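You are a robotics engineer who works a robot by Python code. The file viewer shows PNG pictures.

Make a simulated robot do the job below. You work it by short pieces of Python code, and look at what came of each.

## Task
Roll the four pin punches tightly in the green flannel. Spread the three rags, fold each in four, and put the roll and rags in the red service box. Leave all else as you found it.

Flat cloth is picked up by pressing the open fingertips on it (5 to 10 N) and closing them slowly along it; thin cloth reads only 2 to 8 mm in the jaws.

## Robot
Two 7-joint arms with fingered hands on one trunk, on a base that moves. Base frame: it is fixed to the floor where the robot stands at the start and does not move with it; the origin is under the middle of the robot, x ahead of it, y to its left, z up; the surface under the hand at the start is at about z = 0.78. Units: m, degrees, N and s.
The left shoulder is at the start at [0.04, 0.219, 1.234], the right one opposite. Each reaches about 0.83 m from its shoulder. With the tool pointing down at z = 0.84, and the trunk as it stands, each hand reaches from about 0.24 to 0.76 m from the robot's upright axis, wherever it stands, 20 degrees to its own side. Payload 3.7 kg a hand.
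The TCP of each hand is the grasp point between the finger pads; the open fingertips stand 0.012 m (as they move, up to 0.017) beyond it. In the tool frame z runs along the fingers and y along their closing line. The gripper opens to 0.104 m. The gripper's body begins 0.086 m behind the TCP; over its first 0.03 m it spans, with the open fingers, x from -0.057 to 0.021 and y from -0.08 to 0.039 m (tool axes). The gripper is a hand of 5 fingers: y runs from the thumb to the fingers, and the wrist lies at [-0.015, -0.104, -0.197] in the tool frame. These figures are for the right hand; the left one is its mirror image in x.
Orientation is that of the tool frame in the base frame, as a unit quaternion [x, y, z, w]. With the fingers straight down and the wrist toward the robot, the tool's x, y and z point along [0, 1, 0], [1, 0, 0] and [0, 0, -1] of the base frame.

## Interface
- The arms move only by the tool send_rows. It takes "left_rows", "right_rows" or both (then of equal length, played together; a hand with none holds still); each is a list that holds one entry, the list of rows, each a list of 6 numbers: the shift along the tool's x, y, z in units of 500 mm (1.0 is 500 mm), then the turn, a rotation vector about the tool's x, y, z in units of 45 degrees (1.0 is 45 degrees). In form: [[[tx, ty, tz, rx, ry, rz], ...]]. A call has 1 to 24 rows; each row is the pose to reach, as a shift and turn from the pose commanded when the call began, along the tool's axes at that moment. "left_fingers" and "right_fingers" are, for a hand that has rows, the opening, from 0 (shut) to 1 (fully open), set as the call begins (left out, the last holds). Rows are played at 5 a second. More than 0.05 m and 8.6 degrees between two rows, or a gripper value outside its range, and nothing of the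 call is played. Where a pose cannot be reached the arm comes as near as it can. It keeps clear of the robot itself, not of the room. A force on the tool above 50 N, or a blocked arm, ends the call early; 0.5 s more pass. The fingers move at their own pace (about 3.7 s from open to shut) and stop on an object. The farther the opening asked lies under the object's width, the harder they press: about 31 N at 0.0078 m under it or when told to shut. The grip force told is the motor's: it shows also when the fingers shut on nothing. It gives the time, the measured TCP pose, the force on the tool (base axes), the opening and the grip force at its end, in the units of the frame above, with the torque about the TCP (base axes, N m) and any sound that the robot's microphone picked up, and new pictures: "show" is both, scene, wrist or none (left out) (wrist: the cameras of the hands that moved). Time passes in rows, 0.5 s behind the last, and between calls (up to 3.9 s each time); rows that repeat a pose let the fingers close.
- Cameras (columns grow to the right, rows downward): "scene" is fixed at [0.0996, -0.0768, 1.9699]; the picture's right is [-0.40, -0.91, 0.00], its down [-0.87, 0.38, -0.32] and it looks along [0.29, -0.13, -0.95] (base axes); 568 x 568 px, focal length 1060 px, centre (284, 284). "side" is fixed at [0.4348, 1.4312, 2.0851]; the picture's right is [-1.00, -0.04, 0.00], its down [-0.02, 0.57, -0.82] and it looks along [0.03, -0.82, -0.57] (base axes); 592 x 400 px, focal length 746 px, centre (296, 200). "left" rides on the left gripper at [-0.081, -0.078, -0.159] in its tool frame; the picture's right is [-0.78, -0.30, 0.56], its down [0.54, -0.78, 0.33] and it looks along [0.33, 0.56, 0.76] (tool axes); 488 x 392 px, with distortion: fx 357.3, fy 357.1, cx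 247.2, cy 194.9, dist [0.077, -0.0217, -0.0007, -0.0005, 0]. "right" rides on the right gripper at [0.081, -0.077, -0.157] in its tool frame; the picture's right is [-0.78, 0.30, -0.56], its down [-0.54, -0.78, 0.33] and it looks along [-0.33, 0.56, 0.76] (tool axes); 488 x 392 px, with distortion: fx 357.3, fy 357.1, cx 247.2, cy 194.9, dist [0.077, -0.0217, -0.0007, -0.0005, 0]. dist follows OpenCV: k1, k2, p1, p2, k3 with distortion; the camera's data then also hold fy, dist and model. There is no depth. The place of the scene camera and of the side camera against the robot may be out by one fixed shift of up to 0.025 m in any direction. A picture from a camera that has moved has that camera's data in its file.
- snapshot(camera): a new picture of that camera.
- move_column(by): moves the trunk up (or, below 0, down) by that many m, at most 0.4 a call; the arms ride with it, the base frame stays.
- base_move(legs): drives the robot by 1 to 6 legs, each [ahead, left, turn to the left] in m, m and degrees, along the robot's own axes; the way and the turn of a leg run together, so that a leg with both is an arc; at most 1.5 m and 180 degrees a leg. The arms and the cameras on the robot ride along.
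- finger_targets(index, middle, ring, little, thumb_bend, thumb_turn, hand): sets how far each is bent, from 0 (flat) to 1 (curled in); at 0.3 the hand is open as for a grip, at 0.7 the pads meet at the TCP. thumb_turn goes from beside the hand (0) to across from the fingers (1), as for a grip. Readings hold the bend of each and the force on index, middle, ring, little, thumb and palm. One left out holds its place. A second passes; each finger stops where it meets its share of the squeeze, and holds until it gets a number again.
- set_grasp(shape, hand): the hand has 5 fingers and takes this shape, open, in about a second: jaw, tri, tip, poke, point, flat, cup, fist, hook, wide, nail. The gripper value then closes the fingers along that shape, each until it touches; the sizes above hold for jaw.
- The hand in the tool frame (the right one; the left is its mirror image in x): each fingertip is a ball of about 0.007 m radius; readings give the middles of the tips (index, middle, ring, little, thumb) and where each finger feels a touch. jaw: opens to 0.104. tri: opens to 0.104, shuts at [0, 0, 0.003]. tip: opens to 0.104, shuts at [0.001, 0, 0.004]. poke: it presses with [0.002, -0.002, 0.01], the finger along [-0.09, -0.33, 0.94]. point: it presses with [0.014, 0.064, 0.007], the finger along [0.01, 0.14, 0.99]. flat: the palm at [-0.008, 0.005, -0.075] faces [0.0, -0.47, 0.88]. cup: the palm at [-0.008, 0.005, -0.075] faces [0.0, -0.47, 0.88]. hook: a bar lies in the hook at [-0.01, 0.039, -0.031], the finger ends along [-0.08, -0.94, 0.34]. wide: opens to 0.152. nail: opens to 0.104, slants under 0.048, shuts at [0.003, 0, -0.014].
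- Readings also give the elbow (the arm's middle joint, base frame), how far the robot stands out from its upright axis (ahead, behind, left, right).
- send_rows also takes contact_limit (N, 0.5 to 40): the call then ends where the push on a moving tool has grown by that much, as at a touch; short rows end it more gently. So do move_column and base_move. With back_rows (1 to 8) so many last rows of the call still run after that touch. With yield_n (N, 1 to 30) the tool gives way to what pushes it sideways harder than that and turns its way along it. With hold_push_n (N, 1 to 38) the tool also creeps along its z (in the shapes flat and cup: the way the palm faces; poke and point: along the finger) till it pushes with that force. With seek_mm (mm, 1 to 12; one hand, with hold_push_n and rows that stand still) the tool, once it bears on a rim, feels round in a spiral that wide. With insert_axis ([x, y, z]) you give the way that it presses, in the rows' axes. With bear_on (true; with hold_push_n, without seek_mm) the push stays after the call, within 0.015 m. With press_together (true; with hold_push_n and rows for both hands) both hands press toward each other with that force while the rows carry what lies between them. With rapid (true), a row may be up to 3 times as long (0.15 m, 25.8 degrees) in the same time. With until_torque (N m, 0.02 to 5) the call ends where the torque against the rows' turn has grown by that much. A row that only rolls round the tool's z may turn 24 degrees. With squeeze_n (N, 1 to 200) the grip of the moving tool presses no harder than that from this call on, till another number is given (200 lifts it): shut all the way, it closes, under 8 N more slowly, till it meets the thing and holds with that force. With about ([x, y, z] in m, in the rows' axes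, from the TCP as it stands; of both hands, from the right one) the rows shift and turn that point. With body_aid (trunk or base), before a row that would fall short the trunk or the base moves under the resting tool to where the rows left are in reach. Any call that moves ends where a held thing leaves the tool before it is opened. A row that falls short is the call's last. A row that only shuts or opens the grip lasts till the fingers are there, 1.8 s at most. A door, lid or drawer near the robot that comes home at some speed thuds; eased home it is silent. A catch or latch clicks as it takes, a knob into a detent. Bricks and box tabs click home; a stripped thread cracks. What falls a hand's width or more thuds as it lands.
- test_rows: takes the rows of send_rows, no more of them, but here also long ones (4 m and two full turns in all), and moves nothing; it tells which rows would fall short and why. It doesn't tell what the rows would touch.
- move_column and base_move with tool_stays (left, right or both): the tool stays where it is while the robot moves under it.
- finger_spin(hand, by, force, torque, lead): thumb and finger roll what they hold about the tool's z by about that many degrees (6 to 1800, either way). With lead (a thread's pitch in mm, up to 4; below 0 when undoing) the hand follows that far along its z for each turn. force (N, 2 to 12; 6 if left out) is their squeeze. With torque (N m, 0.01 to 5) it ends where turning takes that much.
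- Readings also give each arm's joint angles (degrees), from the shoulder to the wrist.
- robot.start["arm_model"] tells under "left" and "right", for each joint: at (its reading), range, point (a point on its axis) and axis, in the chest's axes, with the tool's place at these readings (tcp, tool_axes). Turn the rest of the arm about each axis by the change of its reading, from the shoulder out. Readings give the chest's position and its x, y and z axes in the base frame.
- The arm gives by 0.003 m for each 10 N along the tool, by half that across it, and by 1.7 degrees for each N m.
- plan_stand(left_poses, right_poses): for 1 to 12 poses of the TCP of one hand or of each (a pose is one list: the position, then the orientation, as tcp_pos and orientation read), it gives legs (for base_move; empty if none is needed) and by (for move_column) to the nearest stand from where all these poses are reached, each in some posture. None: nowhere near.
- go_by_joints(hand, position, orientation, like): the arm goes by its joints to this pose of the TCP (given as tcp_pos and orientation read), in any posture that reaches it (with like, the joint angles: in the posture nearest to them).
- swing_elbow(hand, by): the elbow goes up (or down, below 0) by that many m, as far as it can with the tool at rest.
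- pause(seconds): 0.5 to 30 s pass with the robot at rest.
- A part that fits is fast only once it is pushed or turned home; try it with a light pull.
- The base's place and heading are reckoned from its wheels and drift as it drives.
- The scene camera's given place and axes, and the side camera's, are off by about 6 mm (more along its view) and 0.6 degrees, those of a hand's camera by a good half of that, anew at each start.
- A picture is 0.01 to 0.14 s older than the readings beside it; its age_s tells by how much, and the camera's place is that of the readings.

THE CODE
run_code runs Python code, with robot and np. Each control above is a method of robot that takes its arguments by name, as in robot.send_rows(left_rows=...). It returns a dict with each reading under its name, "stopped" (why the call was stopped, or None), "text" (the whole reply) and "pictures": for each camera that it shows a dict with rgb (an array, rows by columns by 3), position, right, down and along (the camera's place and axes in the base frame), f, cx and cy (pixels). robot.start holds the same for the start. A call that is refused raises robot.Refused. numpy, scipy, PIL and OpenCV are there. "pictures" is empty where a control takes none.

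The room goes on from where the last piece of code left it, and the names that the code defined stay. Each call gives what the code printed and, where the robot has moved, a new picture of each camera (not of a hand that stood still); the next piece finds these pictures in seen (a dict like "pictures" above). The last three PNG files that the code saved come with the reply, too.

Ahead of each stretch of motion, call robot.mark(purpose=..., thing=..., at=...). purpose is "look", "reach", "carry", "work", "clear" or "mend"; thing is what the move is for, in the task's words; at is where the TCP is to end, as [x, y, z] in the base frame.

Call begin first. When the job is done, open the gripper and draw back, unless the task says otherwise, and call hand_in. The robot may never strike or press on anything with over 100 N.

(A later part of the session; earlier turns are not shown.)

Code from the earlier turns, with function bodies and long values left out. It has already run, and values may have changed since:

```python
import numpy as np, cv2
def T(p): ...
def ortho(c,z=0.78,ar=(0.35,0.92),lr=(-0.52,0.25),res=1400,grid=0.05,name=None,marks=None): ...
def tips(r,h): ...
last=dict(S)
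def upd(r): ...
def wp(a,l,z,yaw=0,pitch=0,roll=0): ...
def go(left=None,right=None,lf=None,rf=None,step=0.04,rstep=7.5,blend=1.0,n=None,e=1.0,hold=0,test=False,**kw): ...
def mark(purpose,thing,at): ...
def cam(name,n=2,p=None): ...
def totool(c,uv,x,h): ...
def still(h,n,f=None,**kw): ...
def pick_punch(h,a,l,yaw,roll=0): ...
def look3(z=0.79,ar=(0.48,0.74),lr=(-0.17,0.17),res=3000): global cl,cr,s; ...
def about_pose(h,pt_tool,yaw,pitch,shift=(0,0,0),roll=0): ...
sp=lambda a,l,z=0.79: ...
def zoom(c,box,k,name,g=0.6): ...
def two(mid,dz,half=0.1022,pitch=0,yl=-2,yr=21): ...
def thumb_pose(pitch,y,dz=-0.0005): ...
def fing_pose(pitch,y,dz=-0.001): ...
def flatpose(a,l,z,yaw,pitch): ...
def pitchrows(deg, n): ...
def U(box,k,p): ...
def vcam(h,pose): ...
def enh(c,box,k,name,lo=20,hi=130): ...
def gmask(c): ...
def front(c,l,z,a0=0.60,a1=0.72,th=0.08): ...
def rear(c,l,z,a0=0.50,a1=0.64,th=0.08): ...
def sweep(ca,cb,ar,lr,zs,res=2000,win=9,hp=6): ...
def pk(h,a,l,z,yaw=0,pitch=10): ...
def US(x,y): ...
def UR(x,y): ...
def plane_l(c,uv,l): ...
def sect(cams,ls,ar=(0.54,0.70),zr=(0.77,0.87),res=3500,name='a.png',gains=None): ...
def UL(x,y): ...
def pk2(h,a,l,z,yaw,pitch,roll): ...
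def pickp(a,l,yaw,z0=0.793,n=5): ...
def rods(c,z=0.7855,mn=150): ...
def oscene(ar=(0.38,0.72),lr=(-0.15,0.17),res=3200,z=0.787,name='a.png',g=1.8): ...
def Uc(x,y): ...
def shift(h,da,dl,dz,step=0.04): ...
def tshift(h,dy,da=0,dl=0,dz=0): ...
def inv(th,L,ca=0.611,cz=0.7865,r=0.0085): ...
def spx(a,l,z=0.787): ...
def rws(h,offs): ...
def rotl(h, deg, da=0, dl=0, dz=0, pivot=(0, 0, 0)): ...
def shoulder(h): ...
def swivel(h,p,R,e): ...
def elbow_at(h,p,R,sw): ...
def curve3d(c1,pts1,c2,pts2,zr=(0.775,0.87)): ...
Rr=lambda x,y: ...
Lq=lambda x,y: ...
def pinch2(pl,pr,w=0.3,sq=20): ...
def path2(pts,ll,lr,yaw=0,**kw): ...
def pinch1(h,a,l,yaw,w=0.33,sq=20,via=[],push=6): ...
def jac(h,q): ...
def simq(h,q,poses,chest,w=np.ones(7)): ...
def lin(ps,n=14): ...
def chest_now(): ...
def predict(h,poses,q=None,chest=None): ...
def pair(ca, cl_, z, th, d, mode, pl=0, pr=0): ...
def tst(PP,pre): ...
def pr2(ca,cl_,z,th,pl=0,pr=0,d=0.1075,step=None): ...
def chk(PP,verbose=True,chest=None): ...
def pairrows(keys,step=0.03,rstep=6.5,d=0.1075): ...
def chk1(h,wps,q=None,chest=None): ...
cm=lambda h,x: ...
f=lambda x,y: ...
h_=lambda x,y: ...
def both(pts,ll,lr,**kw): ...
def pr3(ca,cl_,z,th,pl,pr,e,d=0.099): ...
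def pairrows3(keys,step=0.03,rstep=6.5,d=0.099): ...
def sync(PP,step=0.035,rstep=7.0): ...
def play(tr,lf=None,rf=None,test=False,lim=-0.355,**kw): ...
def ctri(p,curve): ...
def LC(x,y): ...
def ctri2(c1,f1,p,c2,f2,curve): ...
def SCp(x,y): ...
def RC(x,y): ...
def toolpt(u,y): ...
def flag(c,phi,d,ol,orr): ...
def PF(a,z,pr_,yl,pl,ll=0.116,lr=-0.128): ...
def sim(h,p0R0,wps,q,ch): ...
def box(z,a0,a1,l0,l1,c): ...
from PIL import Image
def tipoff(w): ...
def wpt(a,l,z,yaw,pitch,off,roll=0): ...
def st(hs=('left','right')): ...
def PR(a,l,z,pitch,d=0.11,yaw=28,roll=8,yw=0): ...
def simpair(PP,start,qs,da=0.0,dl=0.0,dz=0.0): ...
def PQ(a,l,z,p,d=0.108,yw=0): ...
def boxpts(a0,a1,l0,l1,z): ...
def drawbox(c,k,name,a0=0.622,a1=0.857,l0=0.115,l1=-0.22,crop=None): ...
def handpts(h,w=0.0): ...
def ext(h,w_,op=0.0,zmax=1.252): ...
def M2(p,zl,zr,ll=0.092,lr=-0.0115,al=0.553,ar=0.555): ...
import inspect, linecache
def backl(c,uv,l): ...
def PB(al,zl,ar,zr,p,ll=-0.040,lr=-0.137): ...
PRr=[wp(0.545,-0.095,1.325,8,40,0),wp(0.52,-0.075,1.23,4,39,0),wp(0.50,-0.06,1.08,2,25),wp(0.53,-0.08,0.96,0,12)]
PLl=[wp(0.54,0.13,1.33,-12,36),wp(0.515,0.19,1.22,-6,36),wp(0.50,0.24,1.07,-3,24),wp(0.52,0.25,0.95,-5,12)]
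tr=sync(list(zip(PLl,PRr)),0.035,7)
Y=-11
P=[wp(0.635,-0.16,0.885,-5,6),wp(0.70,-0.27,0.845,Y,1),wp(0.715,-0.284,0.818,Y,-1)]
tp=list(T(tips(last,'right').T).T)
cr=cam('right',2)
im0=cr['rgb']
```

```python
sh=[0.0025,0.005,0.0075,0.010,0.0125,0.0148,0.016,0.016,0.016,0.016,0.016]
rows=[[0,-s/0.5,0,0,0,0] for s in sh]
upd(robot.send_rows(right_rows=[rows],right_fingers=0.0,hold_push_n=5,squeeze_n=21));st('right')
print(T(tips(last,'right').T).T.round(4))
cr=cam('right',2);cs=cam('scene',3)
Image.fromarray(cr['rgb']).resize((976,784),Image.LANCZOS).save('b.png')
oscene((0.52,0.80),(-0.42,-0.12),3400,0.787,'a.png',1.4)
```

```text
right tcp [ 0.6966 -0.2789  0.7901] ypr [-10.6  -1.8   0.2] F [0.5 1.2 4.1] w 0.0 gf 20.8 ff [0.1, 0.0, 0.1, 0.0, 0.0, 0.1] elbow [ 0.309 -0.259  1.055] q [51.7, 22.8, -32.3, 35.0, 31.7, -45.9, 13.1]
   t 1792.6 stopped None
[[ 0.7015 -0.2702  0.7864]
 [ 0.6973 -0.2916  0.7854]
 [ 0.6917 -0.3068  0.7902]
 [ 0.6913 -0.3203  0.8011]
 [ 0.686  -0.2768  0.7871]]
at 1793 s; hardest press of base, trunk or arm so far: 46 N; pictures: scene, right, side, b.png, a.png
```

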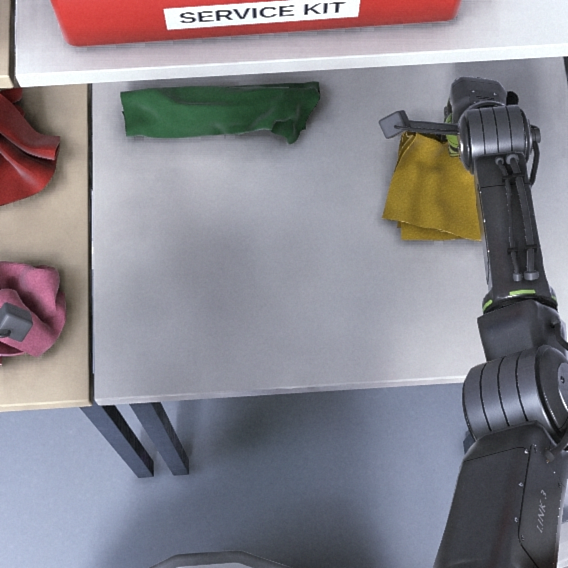

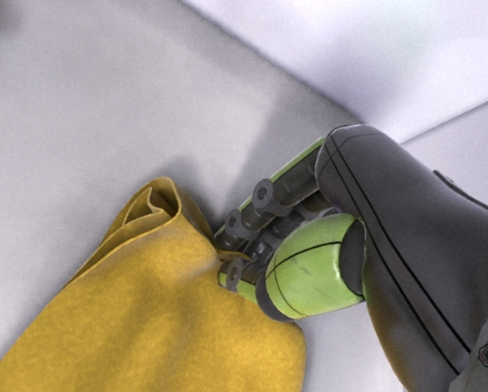

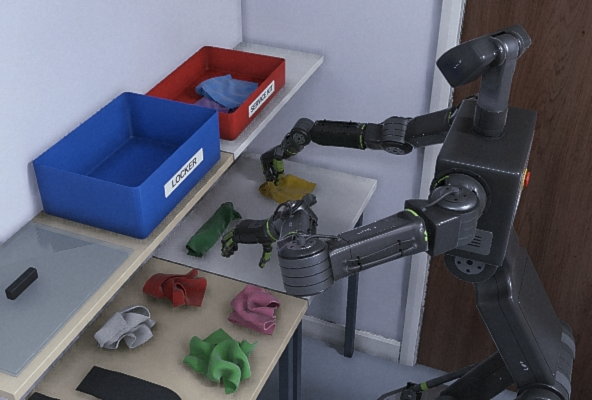

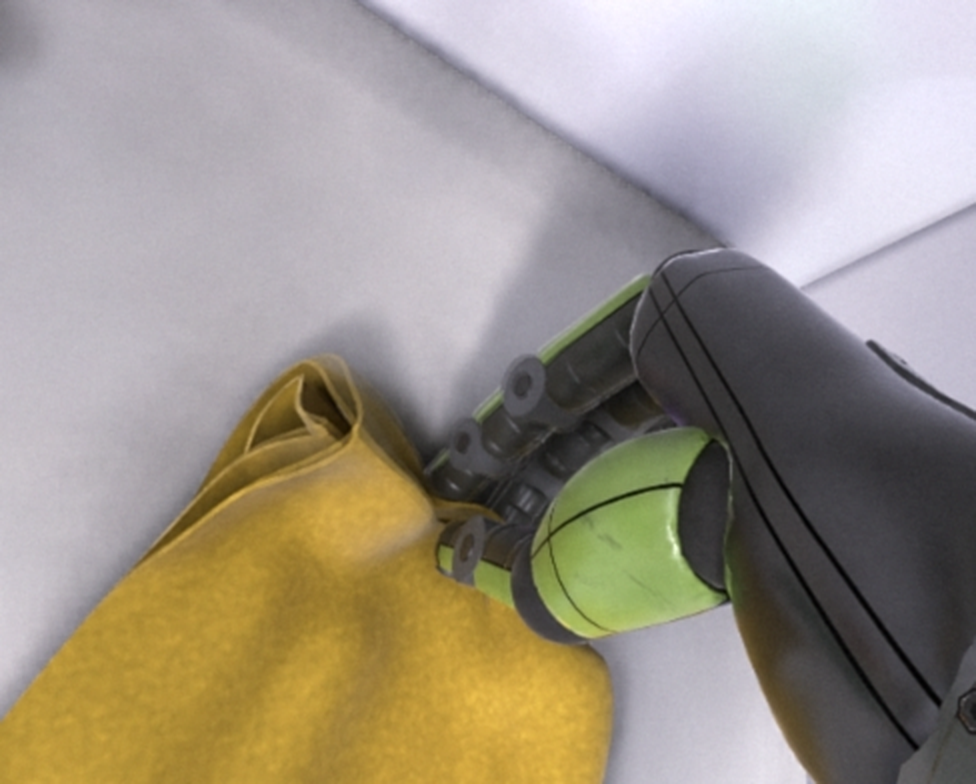

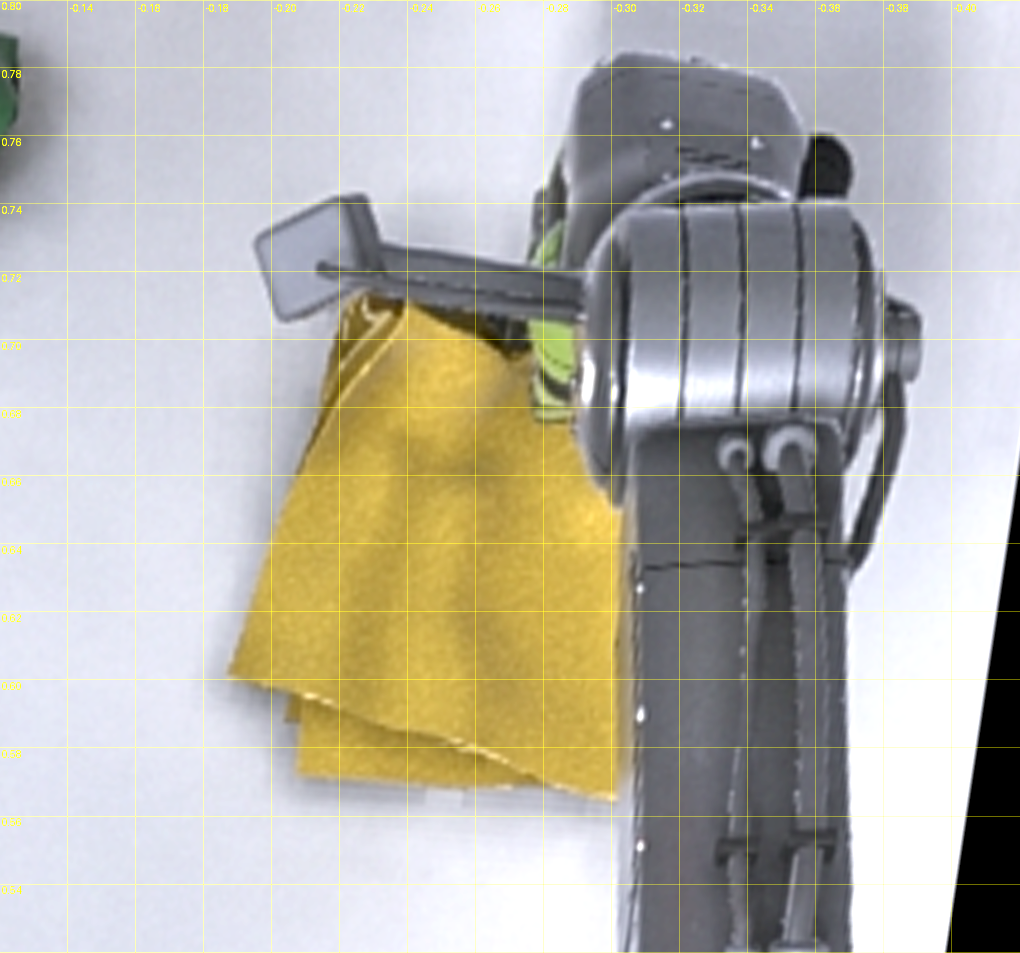

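```python
mark('carry','folded yellow rag to the red service box',[0.76,0.02,1.21])
P=[wp(0.692,-0.278,0.83,Y,0),wp(0.665,-0.255,0.885,-9,5),wp(0.635,-0.20,0.935,-6,10)]
go(right=P,step=0.02,test='q')
go(right=P,step=0.02);st('right')
cr=cam('right',2);cs=cam('scene',2);cd=cam('side',4);cl=cam('left',2)
Image.fromarray(np.hstack([np.clip(cl['rgb']*1.3,0,255).astype(np.uint8),cr['rgb']])).resize((1952,784),Image.LANCZOS).save('b.png')
enh(cd,(230,100,350,210),9,'a.png',10,170)
```

```text
right n 11 elbow l min -0.321 max -0.260 zmin 1.029 zmax 1.056 amax 0.307 wrist l min -0.276 q end [ 38.  36. -30.  92.  22. -69.  35.] margin [104.  46. 115.  35. 132.  46. 137.]
right tcp [ 0.6343 -0.2014  0.9319] ypr [-6.1  9.9 -0.2] F [-0.   0.6  0.2] w 0.0 gf 20.8 ff [0.1, 0.0, 0.1, 0.1, 0.0, 0.0] elbow [ 0.241 -0.322  1.025] q [37.0, 35.2, -29.4, 93.2, 21.4, -70.2, 34.5]
   t 1796.3 stopped None
at 1798 s; hardest press of base, trunk or arm so far: 46 N; pictures: scene, right, side, b.png, a.png
```

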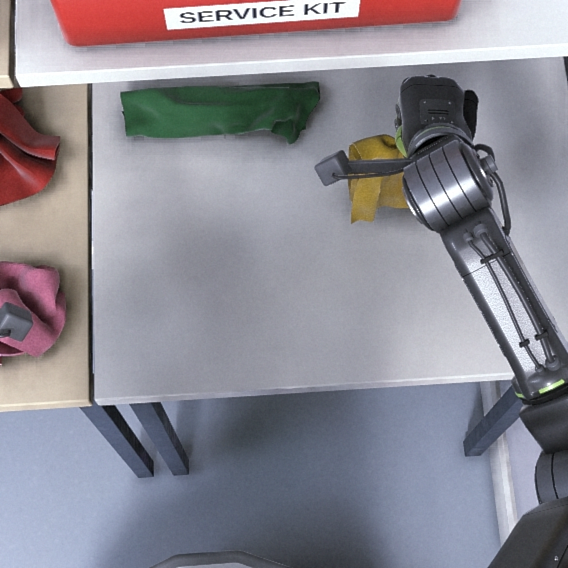

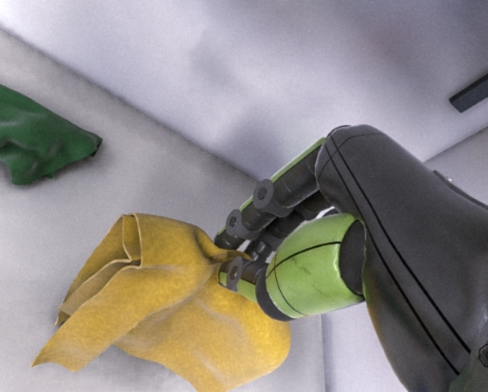

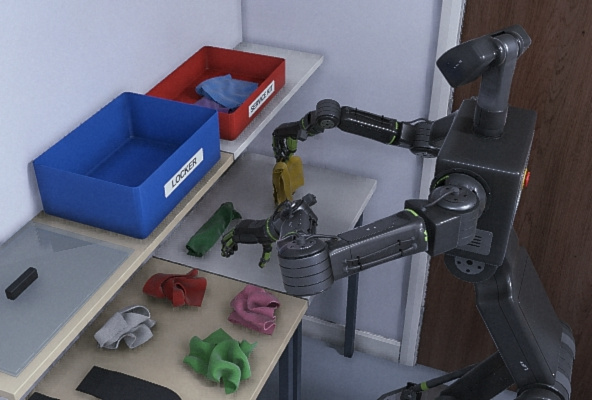

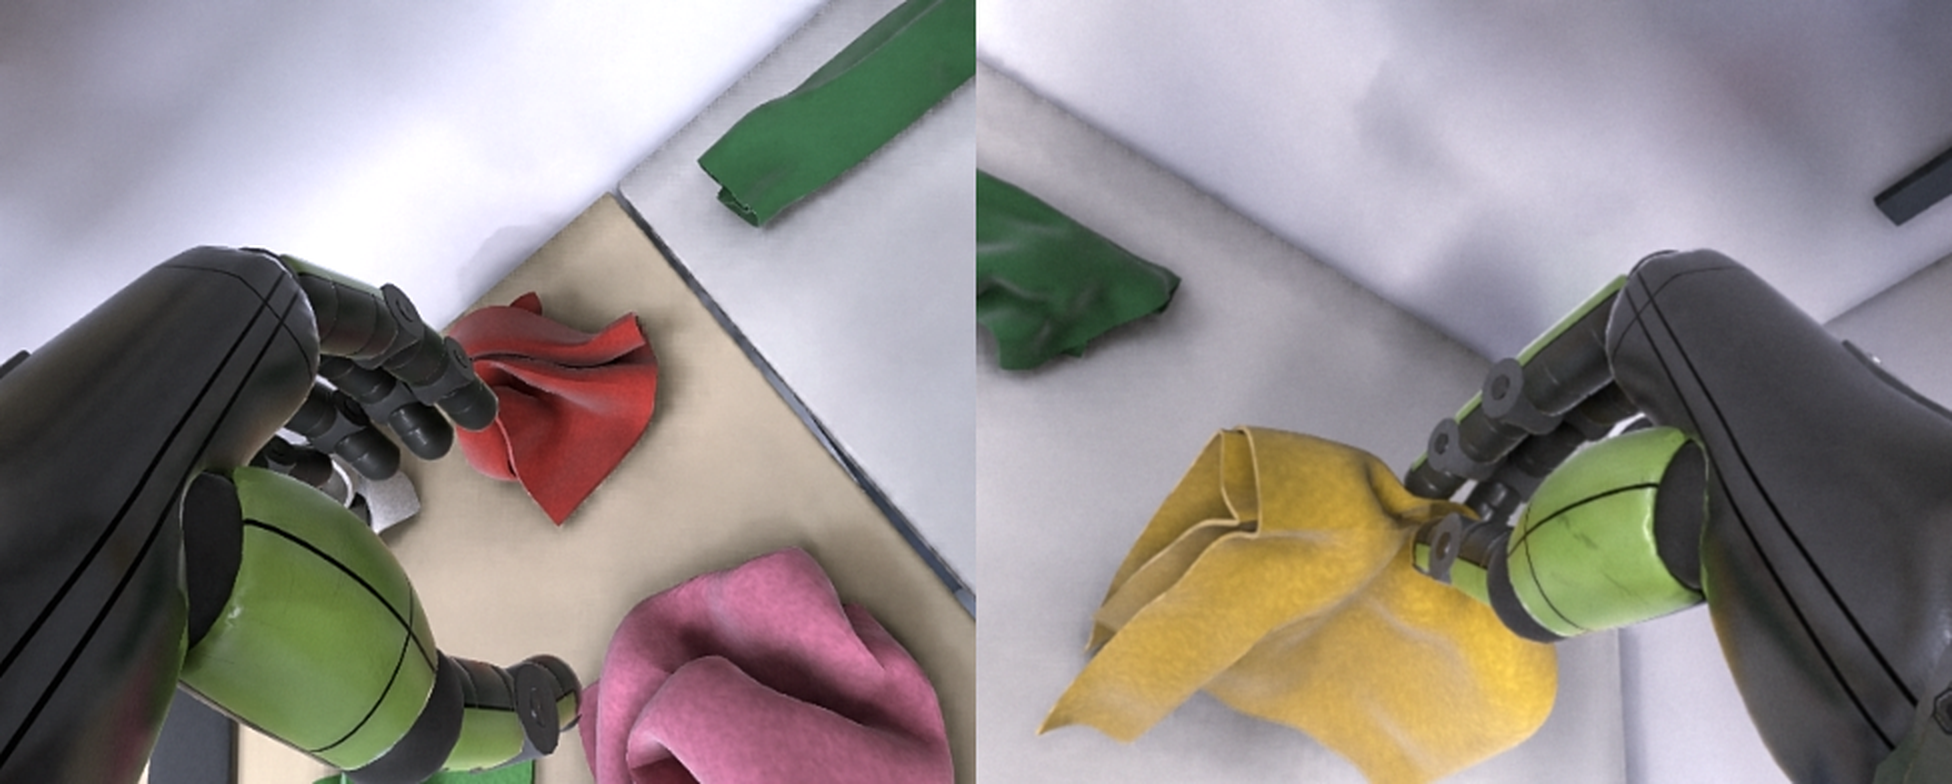

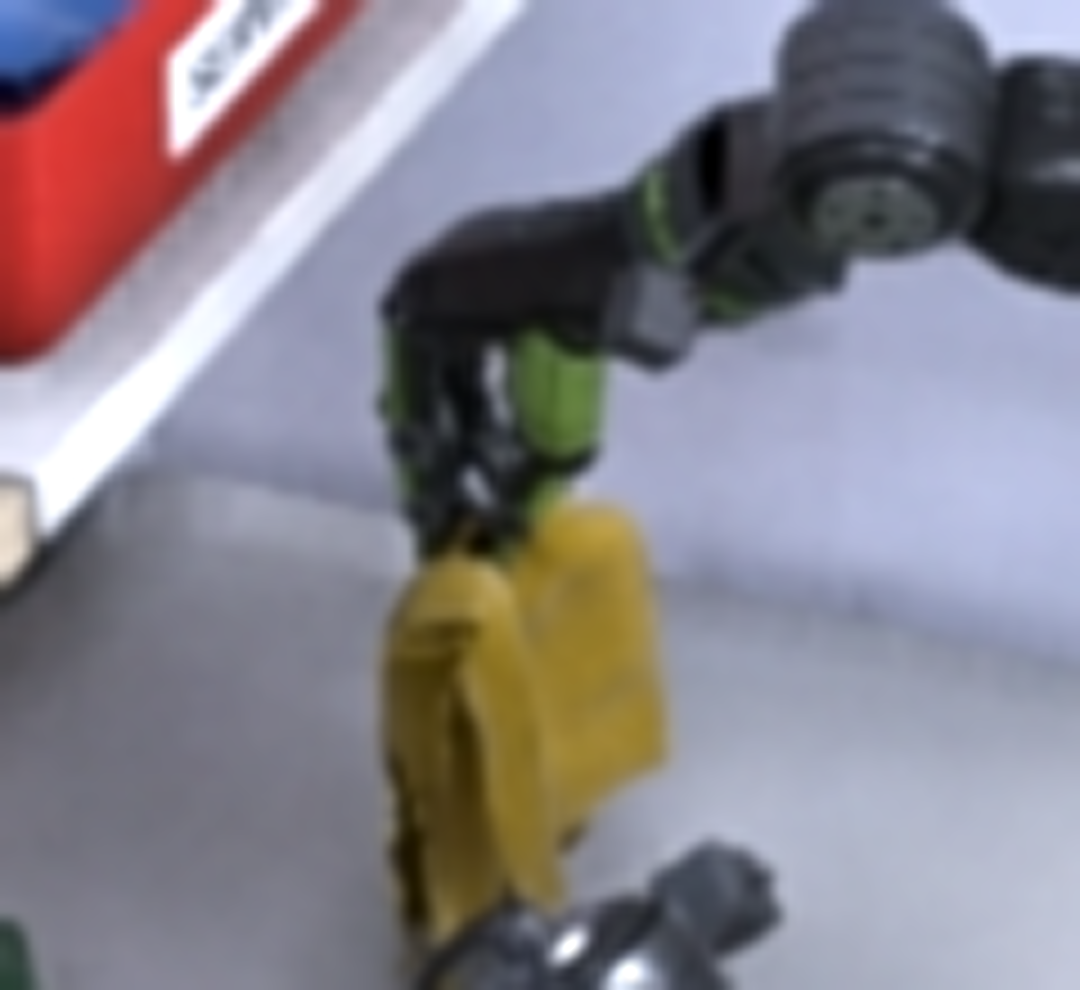

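```python
P=[wp(0.555,-0.10,0.99,-2,17),wp(0.518,-0.01,1.10,0,28),wp(0.53,0.025,1.20,0,39),wp(0.535,0.028,1.285,0,45)]
go(right=P,step=0.032,test='q')
go(right=P,step=0.032);st('right')
cr=cam('right',2);cs=cam('scene',2);cd=cam('side',4)
Image.fromarray(cr['rgb']).resize((976,784),Image.LANCZOS).save('b.png')
enh(cd,(190,10,360,180),6,'a.png',10,170)
chk1('right',[wp(0.60,0.028,1.29,0,36),wp(0.68,0.028,1.275,0,24),wp(0.735,0.028,1.243,0,19),wp(0.77,0.028,1.212,0,19),wp(0.795,0.028,1.21,0,21)])
```

```text
right n 16 elbow l min -0.319 max -0.173 zmin 1.006 zmax 1.128 amax 0.365 wrist l min -0.191 q end [  69.    8.  -41.  123.   -4. -109.   41.] margin [ 99.  31. 103.  14. 144.   6. 126.]
right tcp [0.535  0.0284 1.2852] ypr [-0.  44.9  0.1] F [-0.6  0.7  0.1] w 0.0 gf 20.7 ff [0.0, 0.0, 0.0, 0.1, 0.0, 0.0] elbow [ 0.365 -0.175  1.132] q [70.1, 8.0, -41.4, 122.9, -2.9, -109.3, 41.3]
   t 1802.7 stopped None
right [0.6   0.028 1.29 ] [  74.    6.  -36.  105.    5. -102.   38.] elbow [ 0.373 -0.163  1.155] min l -0.175 wrist [0.4   0.013 1.388] mg 6.0
right [0.68  0.028 1.275] [ 81.   2. -33.  76.  12. -93.  32.] elbow [ 0.38  -0.14   1.195] min l -0.163 wrist [0.504 0.013 1.413] mg 13.0
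right [0.735 0.028 1.243] [ 85.  -2. -33.  55.  13. -82.  29.] elbow [ 0.381 -0.12   1.217] min l -0.140 wrist [0.572 0.013 1.395] mg 21.0
right [0.77  0.028 1.212] [ 87.  -4. -33.  43.  13. -72.  27.] elbow [ 0.379 -0.108  1.224] min l -0.120 wrist [0.607 0.013 1.364] mg 19.0
right [0.795 0.028 1.21 ] [ 91.  -7. -33.  30.  13. -62.  26.] elbow [ 0.377 -0.093  1.245] min l -0.108 wrist [0.627 0.013 1.357] mg 16.0
at 1803 s; hardest press of base, trunk or arm so far: 46 N; pictures: scene, right, side, b.png, a.png
```

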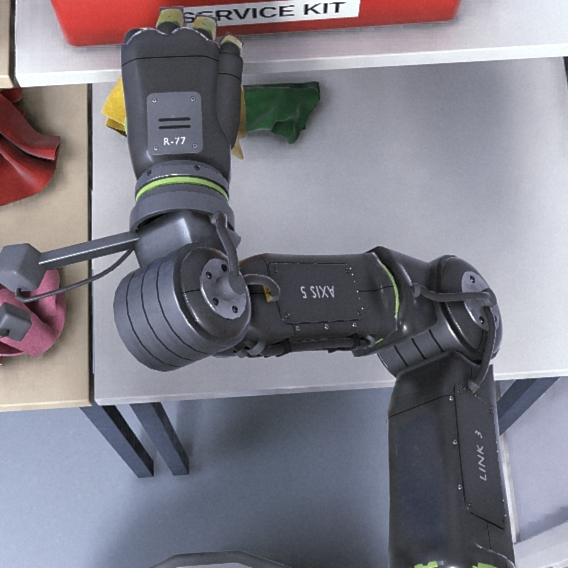

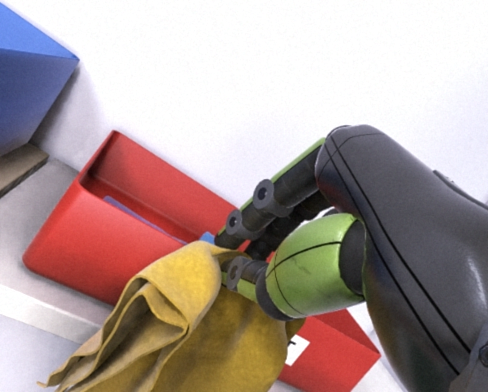

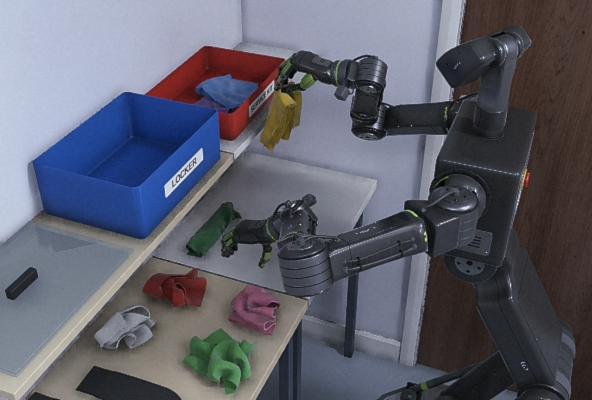

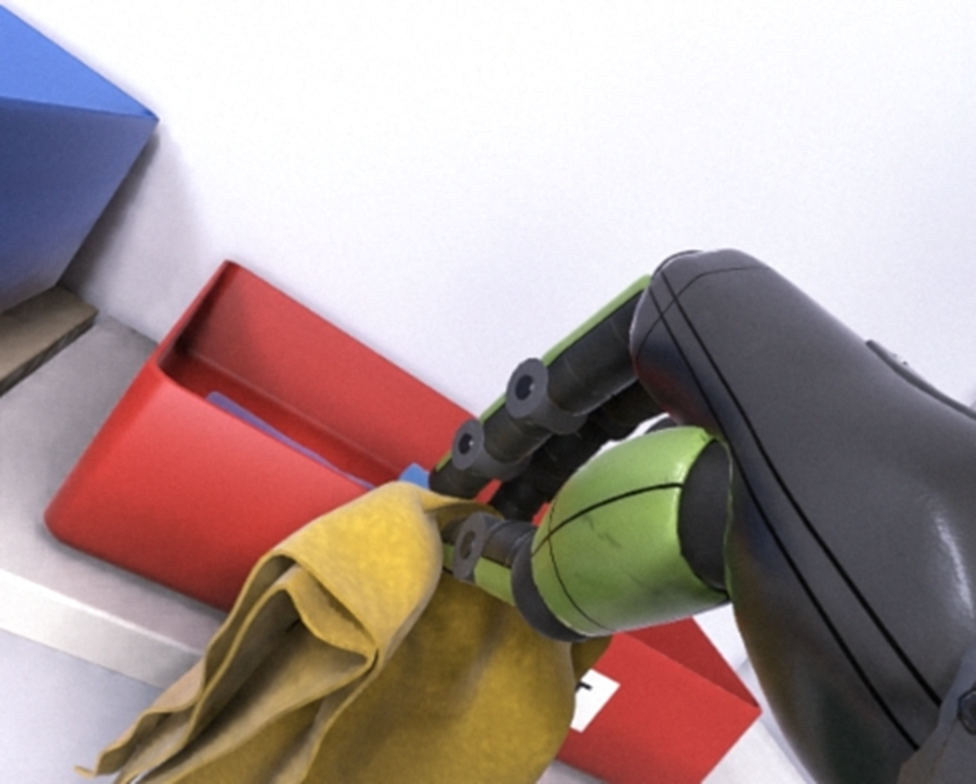

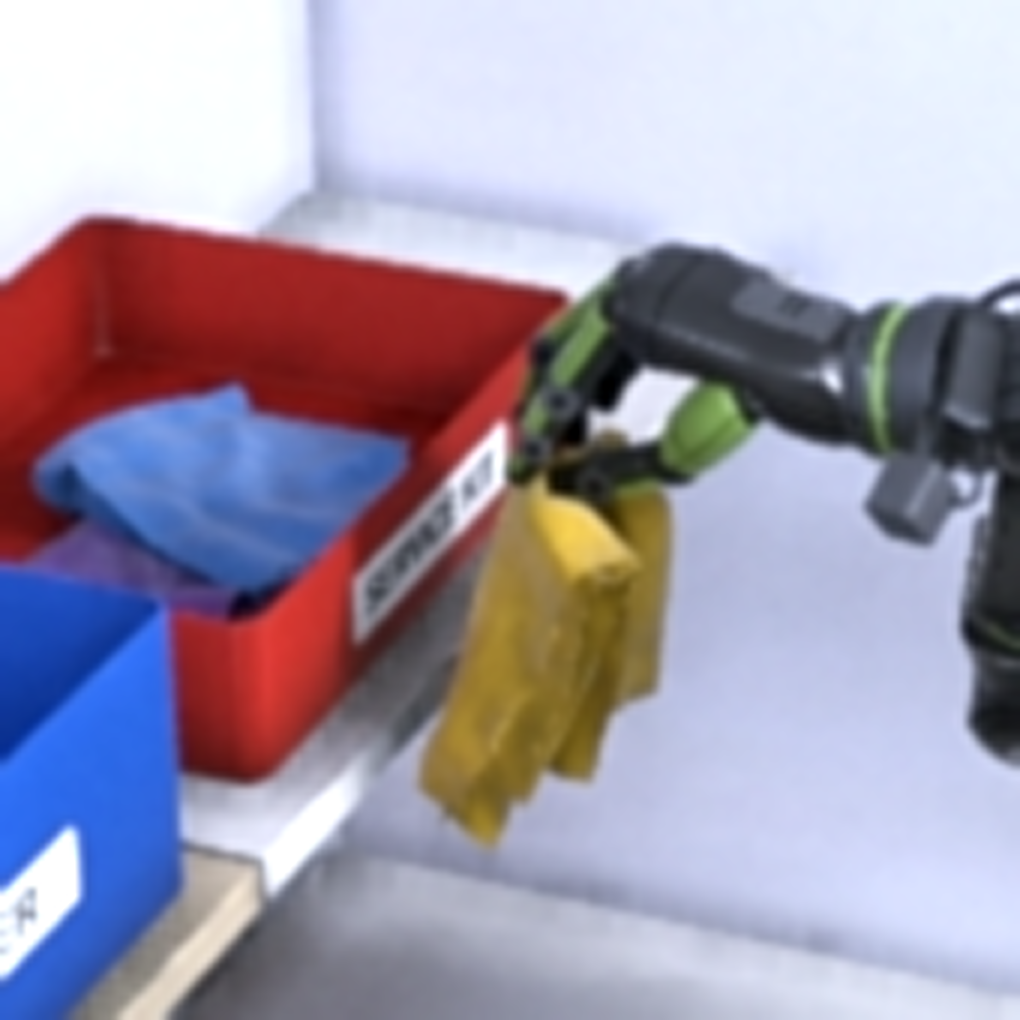

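```python
P=[wp(0.60,0.028,1.29,0,35),wp(0.675,0.028,1.275,0,21)]
go(right=P,step=0.018,test='q')
go(right=P,step=0.018);st('right')
cr=cam('right',2);cs=cam('scene',2);cd=cam('side',4)
Image.fromarray(cr['rgb']).resize((976,784),Image.LANCZOS).save('b.png')
enh(cd,(170,10,320,150),7,'a.png',10,170)
```

```text
right n 9 elbow l min -0.173 max -0.136 zmin 1.133 zmax 1.202 amax 0.381 wrist l min 0.013 q end [ 83.   1. -32.  75.  13. -96.  31.] margin [ 87.  24. 107.  24. 151.   7. 131.]
right tcp [0.6742 0.0273 1.2757] ypr [-0.  21.4  0. ] F [-0.4  0.8  0.5] w 0.0 gf 21.3 ff [0.1, 0.0, 0.0, 0.0, 0.0, 0.0] elbow [ 0.38  -0.18   1.235] q [89.3, 9.0, -47.3, 75.9, 27.1, -92.4, 42.3]
   t 1805.5 stopped None
at 1806 s; hardest press of base, trunk or arm so far: 46 N; pictures: scene, right, side, b.png, a.png
```

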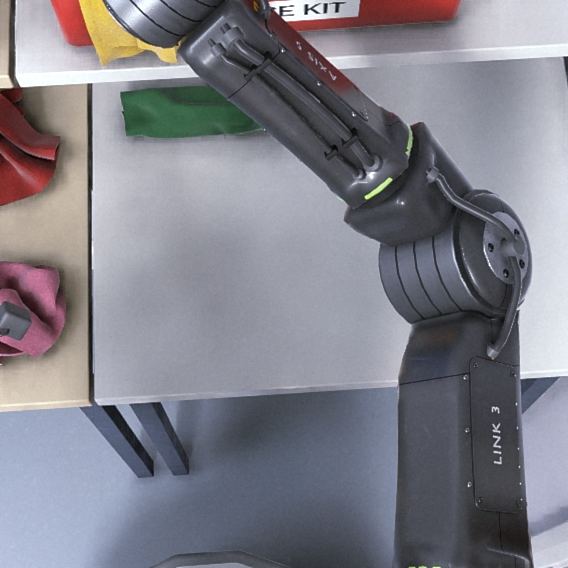

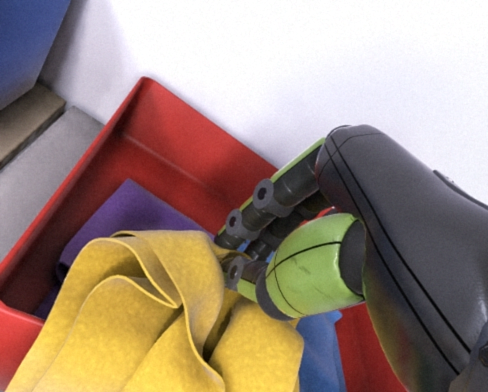

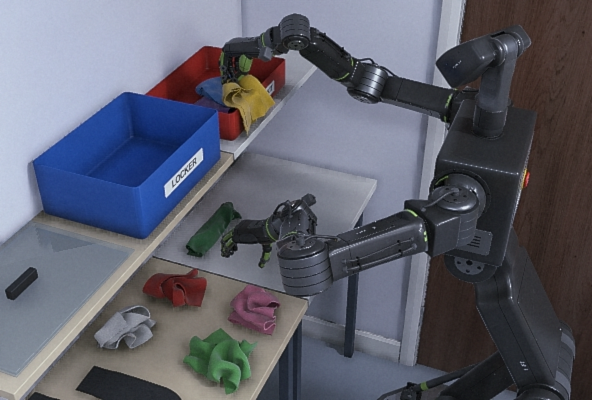

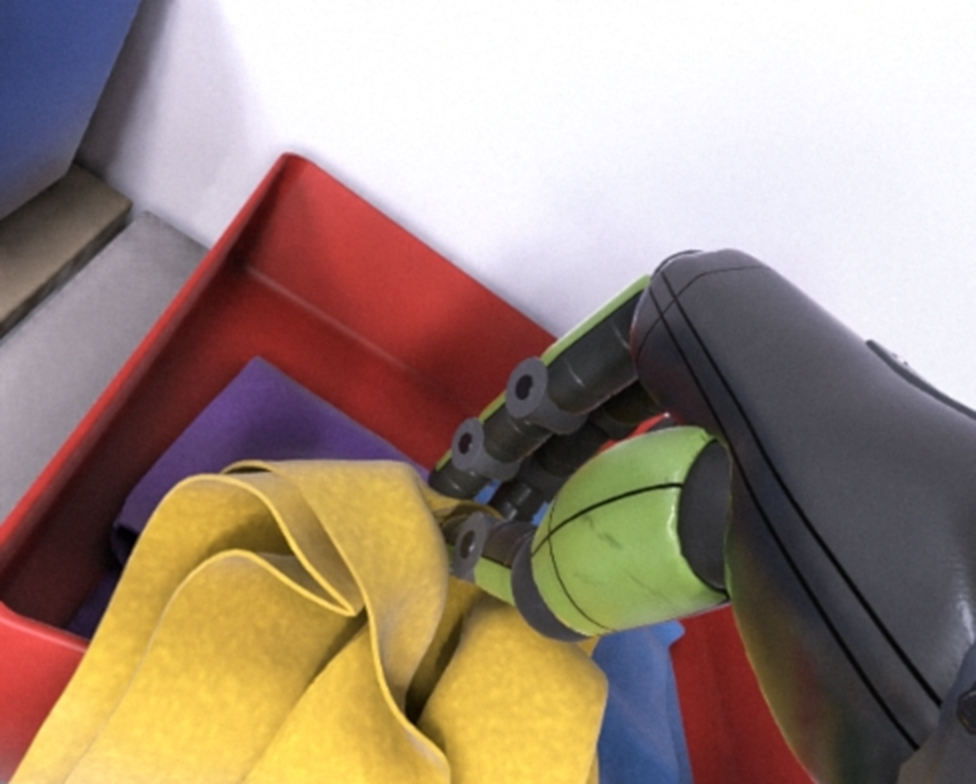

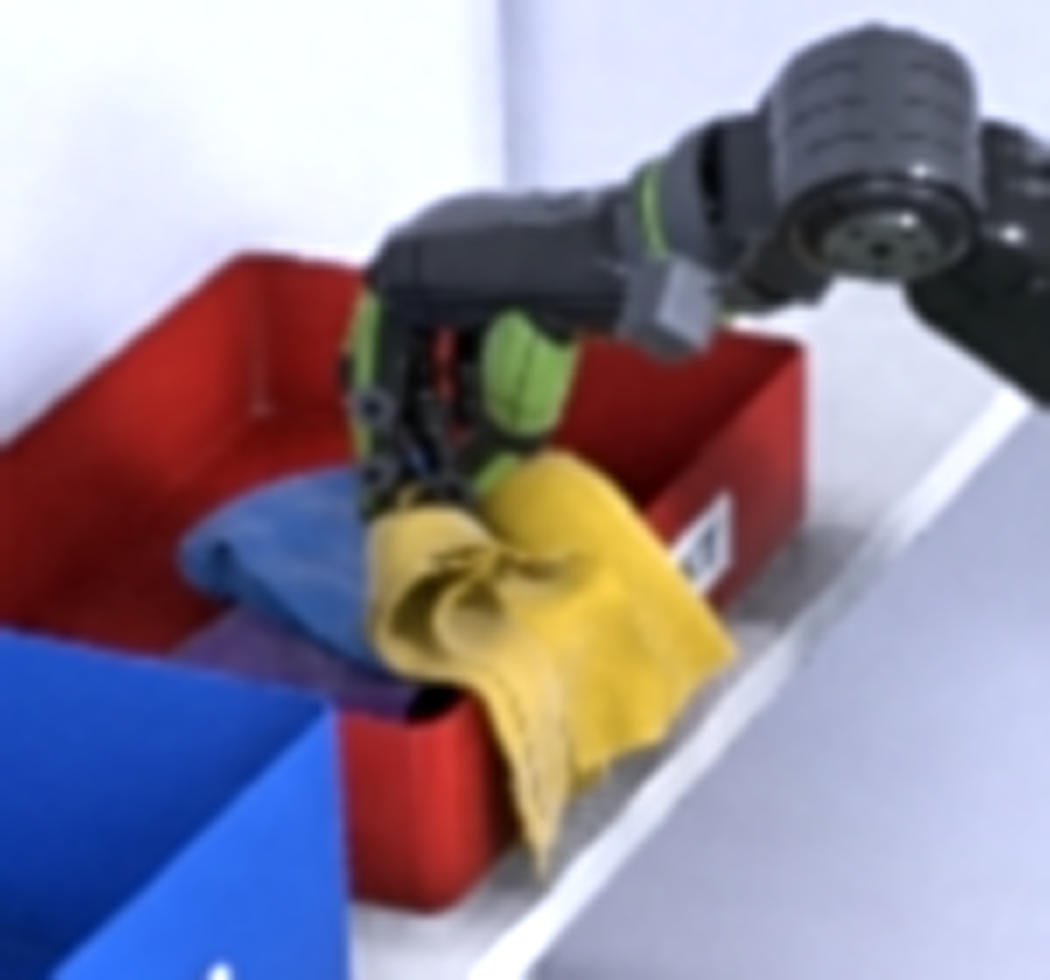

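```python
mark('mend','yellow rag: back to the bench to carry it with both hands',[0.575,0.02,0.80])
P=[wp(0.655,0.028,1.305,0,25),wp(0.59,0.028,1.31,0,37),wp(0.53,0.026,1.275,0,44),wp(0.515,0.02,1.14,0,32),wp(0.475,0.02,1.02,0,14),wp(0.46,0.02,0.95,0,0)]
go(right=P,step=0.03,test='q')
chk1('right',P+[wp(0.47,0.02,0.905,0,-6),wp(0.52,0.02,0.85,0,-14),wp(0.575,0.02,0.803,0,-18)])
```

```text
right n 18 elbow l min -0.260 max -0.179 zmin 1.037 zmax 1.238 amax 0.380 wrist l min 0.005 q end [  48.   25.  -61.  121.   22. -104.   68.] margin [ 80.  33.  85.  15. 137.   6. 104.]
right [0.655 0.028 1.305] [ 91.  10. -47.  81.  26. -95.  43.] elbow [ 0.38  -0.182  1.243] min l -0.182 wrist [0.477 0.013 1.44 ] mg 20.0
right [0.59  0.028 1.31 ] [  86.   16.  -49.  105.   19. -101.   52.] elbow [ 0.375 -0.212  1.217] min l -0.212 wrist [0.388 0.013 1.405] mg 14.0
right [0.53  0.026 1.275] [  80.   19.  -54.  124.   10. -109.   59.] elbow [ 0.368 -0.23   1.185] min l -0.230 wrist [0.318 0.011 1.344] mg 6.0
right [0.515 0.02  1.14 ] [  65.   23.  -60.  129.    8. -107.   65.] elbow [ 0.341 -0.252  1.112] min l -0.252 wrist [0.322 0.005 1.252] mg 6.0
right [0.475 0.02  1.02 ] [  54.   25.  -62.  128.   14. -107.   69.] elbow [ 0.31  -0.259  1.059] min l -0.259 wrist [0.326 0.005 1.186] mg 7.0
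right [0.46 0.02 0.95] [  48.   25.  -61.  121.   22. -104.   68.] elbow [ 0.293 -0.26   1.037] min l -0.260 wrist [0.356 0.005 1.147] mg 8.0
right [0.47  0.02  0.905] [ 46.  24. -61. 112.  25. -98.  65.] elbow [ 0.286 -0.257  1.027] min l -0.260 wrist [0.387 0.005 1.112] mg 11.0
right [0.52 0.02 0.85] [ 48.  19. -60.  90.  31. -87.  56.] elbow [ 0.298 -0.232  1.029] min l -0.257 wrist [0.466 0.005 1.067] mg 17.0
right [0.575 0.02  0.803] [ 51.  12. -60.  65.  34. -76.  46.] elbow [ 0.317 -0.189  1.038] min l -0.232 wrist [0.537 0.005 1.023] mg 28.0
at 1806 s; hardest press of base, trunk or arm so far: 46 N; pictures: none, as the robot has not moved
```

```python
P=[wp(0.655,0.028,1.305,0,25),wp(0.59,0.028,1.31,0,37),wp(0.53,0.026,1.275,0,44),wp(0.515,0.02,1.14,0,32),wp(0.48,0.02,1.02,0,13),wp(0.468,0.02,0.95,0,-3)]
go(right=P,step=0.03);st('right')
cr=cam('right',2);cs=cam('scene',2);cd=cam('side',4);cl=cam('left',2)
Image.fromarray(np.hstack([np.clip(cl['rgb']*1.3,0,255).astype(np.uint8),cr['rgb']])).resize((1952,784),Image.LANCZOS).save('b.png')
enh(cd,(230,140,370,280),7,'a.png',10,170)
```

```text
right tcp [0.4674 0.0198 0.9499] ypr [-0.2 -3.3  0.1] F [ 0.   0.9 -0.3] w 0.0 gf 20.7 ff [0.1, 0.0, 0.0, 0.0, 0.0, 0.0] elbow [ 0.306 -0.264  1.054] q [52.8, 25.1, -62.9, 117.4, 28.7, -102.5, 69.7]
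   t 1810.3 stopped None
at 1812 s; hardest press of base, trunk or arm so far: 46 N; pictures: scene, right, side, b.png, a.png
```

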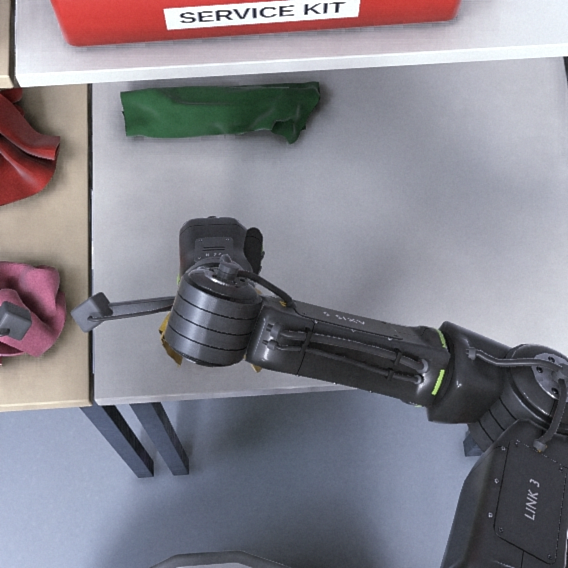

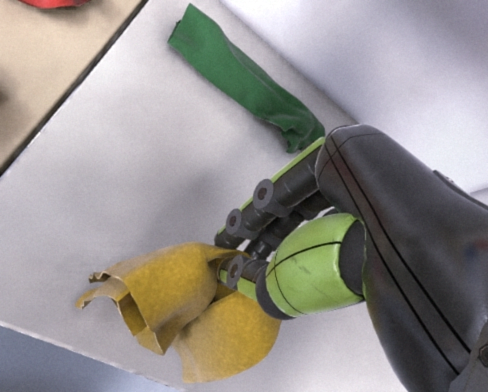

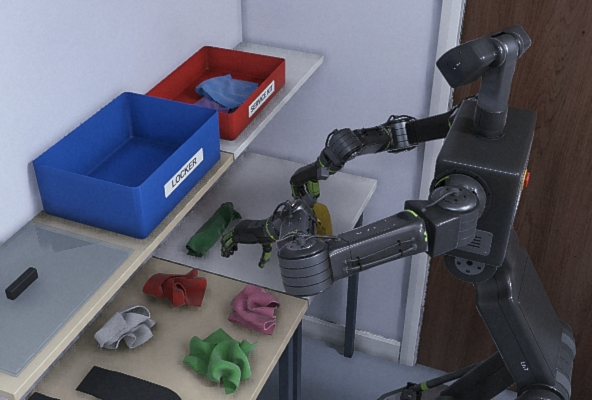

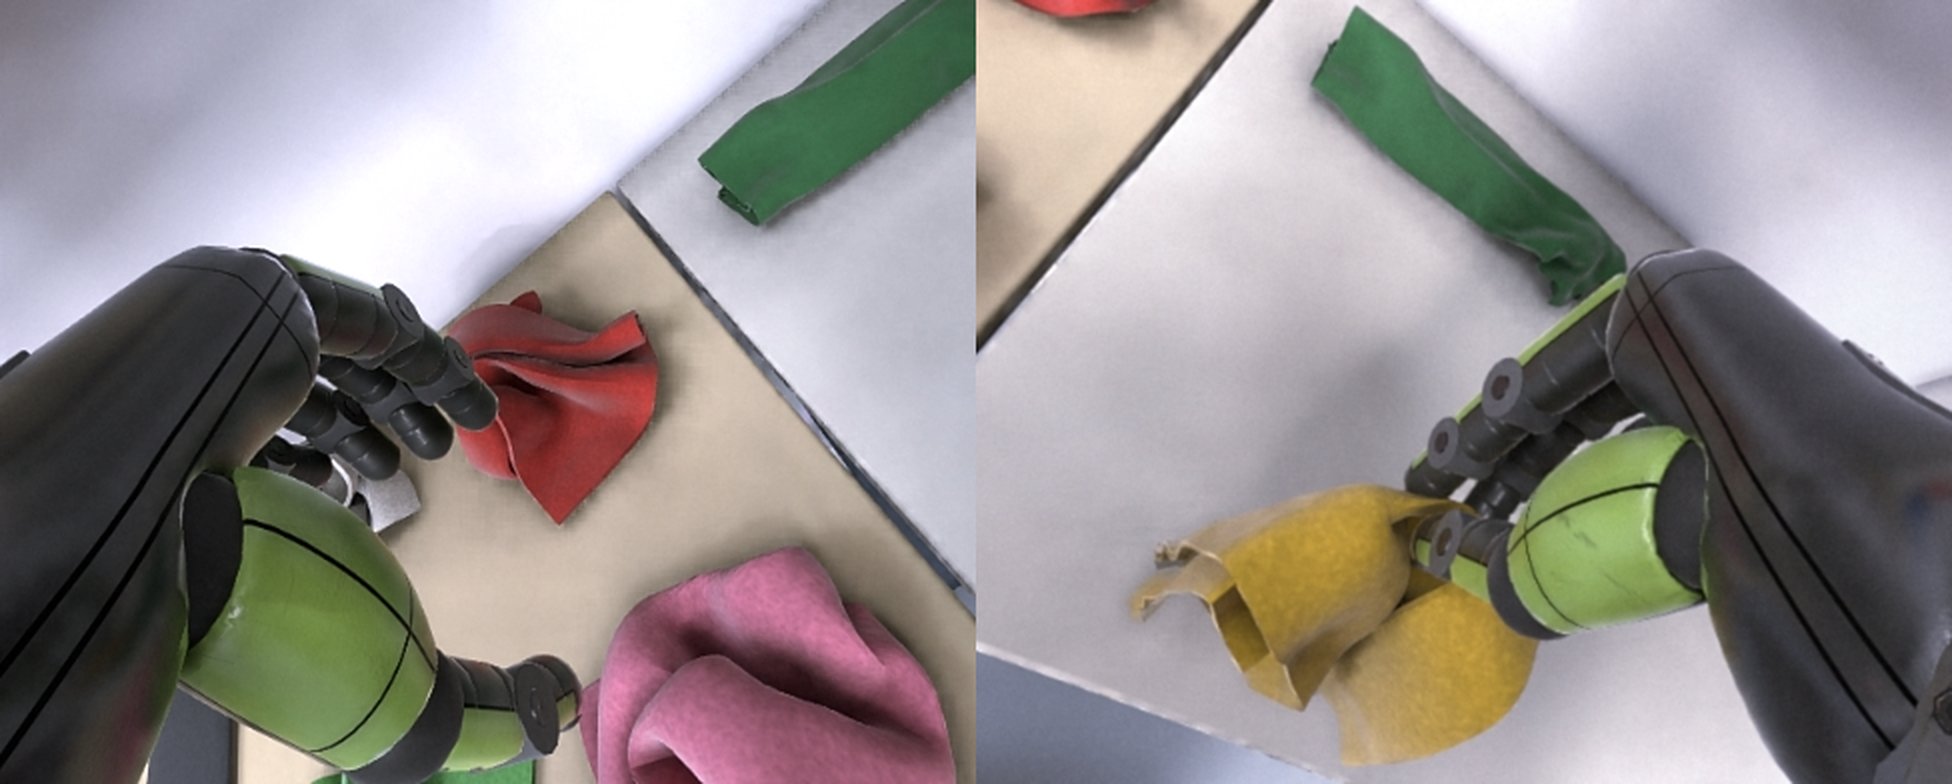

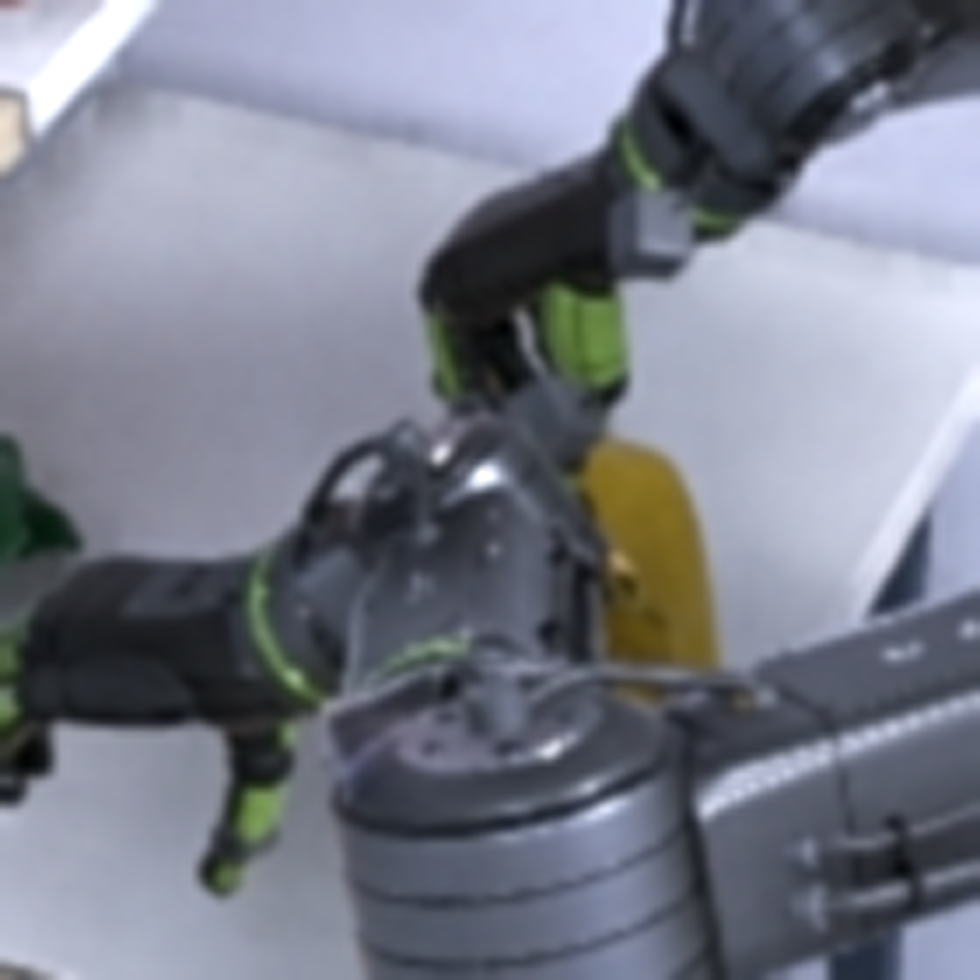

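```python
P=[wp(0.455,0.02,0.905,0,-7),wp(0.483,0.02,0.862,0,-12),wp(0.522,0.02,0.822,0,-18),wp(0.55,0.02,0.80,0,-20)]
go(right=P,step=0.018,test='q')
go(right=P,step=0.018);st('right')
go(right=[wp(0.562,0.02,0.803,0,-20)],rf=0.35,n=6)
go(right=[wp(0.575,0.018,0.845,0,-14),wp(0.57,-0.06,0.88,0,-3),wp(0.56,-0.13,0.885,0,3)],step=0.03);st('right')
cs=cam('scene',4);cr=cam('right',2)
oscene((0.38,0.62),(-0.10,0.14),4000,0.787,'a.png',1.5)
Image.fromarray(cr['rgb']).resize((976,784),Image.LANCZOS).save('b.png')
```

```text
right n 12 elbow l min -0.265 max -0.204 zmin 1.033 zmax 1.052 amax 0.314 wrist l min 0.005 q end [ 52.  14. -64.  70.  38. -78.  50.] margin [114.  37.  82.  27. 126.  14. 102.]
right tcp [0.5504 0.0202 0.8002] ypr [  0.3 -20.2  -0.1] F [-0.2  0.9  0.3] w 0.0 gf 20.9 ff [0.1, 0.0, 0.0, 0.1, 0.1, 0.0] elbow [ 0.313 -0.206  1.038] q [51.3, 14.3, -64.0, 70.9, 37.3, -78.5, 49.9]
   t 1815.0 stopped None
Traceback (most recent call last):
  File "code637", line 5, in <module>
    go(right=[wp(0.575,0.018,0.845,0,-14),wp(0.57,-0.06,0.88,0,-3),wp(0.56,-0.13,0.885,0,3)],step=0.03);st('right')
    ~~^^^^^^^^^^^^^^^^^^^^^^^^^^^^^^^^^^^^^^^^^^^^^^^^^^^^^^^^^^^^^^^^^^^^^^^^^^^^^^^^^^^^^^^^^^^^^^^^^
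  File "code8", line 59, in go
    return play(mkrows(plan,step,rstep,blend,n,e,hold),lf,rf,test,**kw)
  File "code456", line 9, in play
    if m<lim and m<P[0,3,1]-0.002: raise RuntimeError(f'right elbow would reach l={m:.3f}')
                                   ^^^^^^^^^^^^^^^^^^^^^^^^^^^^^^^^^^^^^^^^^^^^^^^^^^^^^^^^
RuntimeError: right elbow would reach l=-0.357
at 1816 s; hardest press of base, trunk or arm so far: 46 N; pictures: scene, right, side
```

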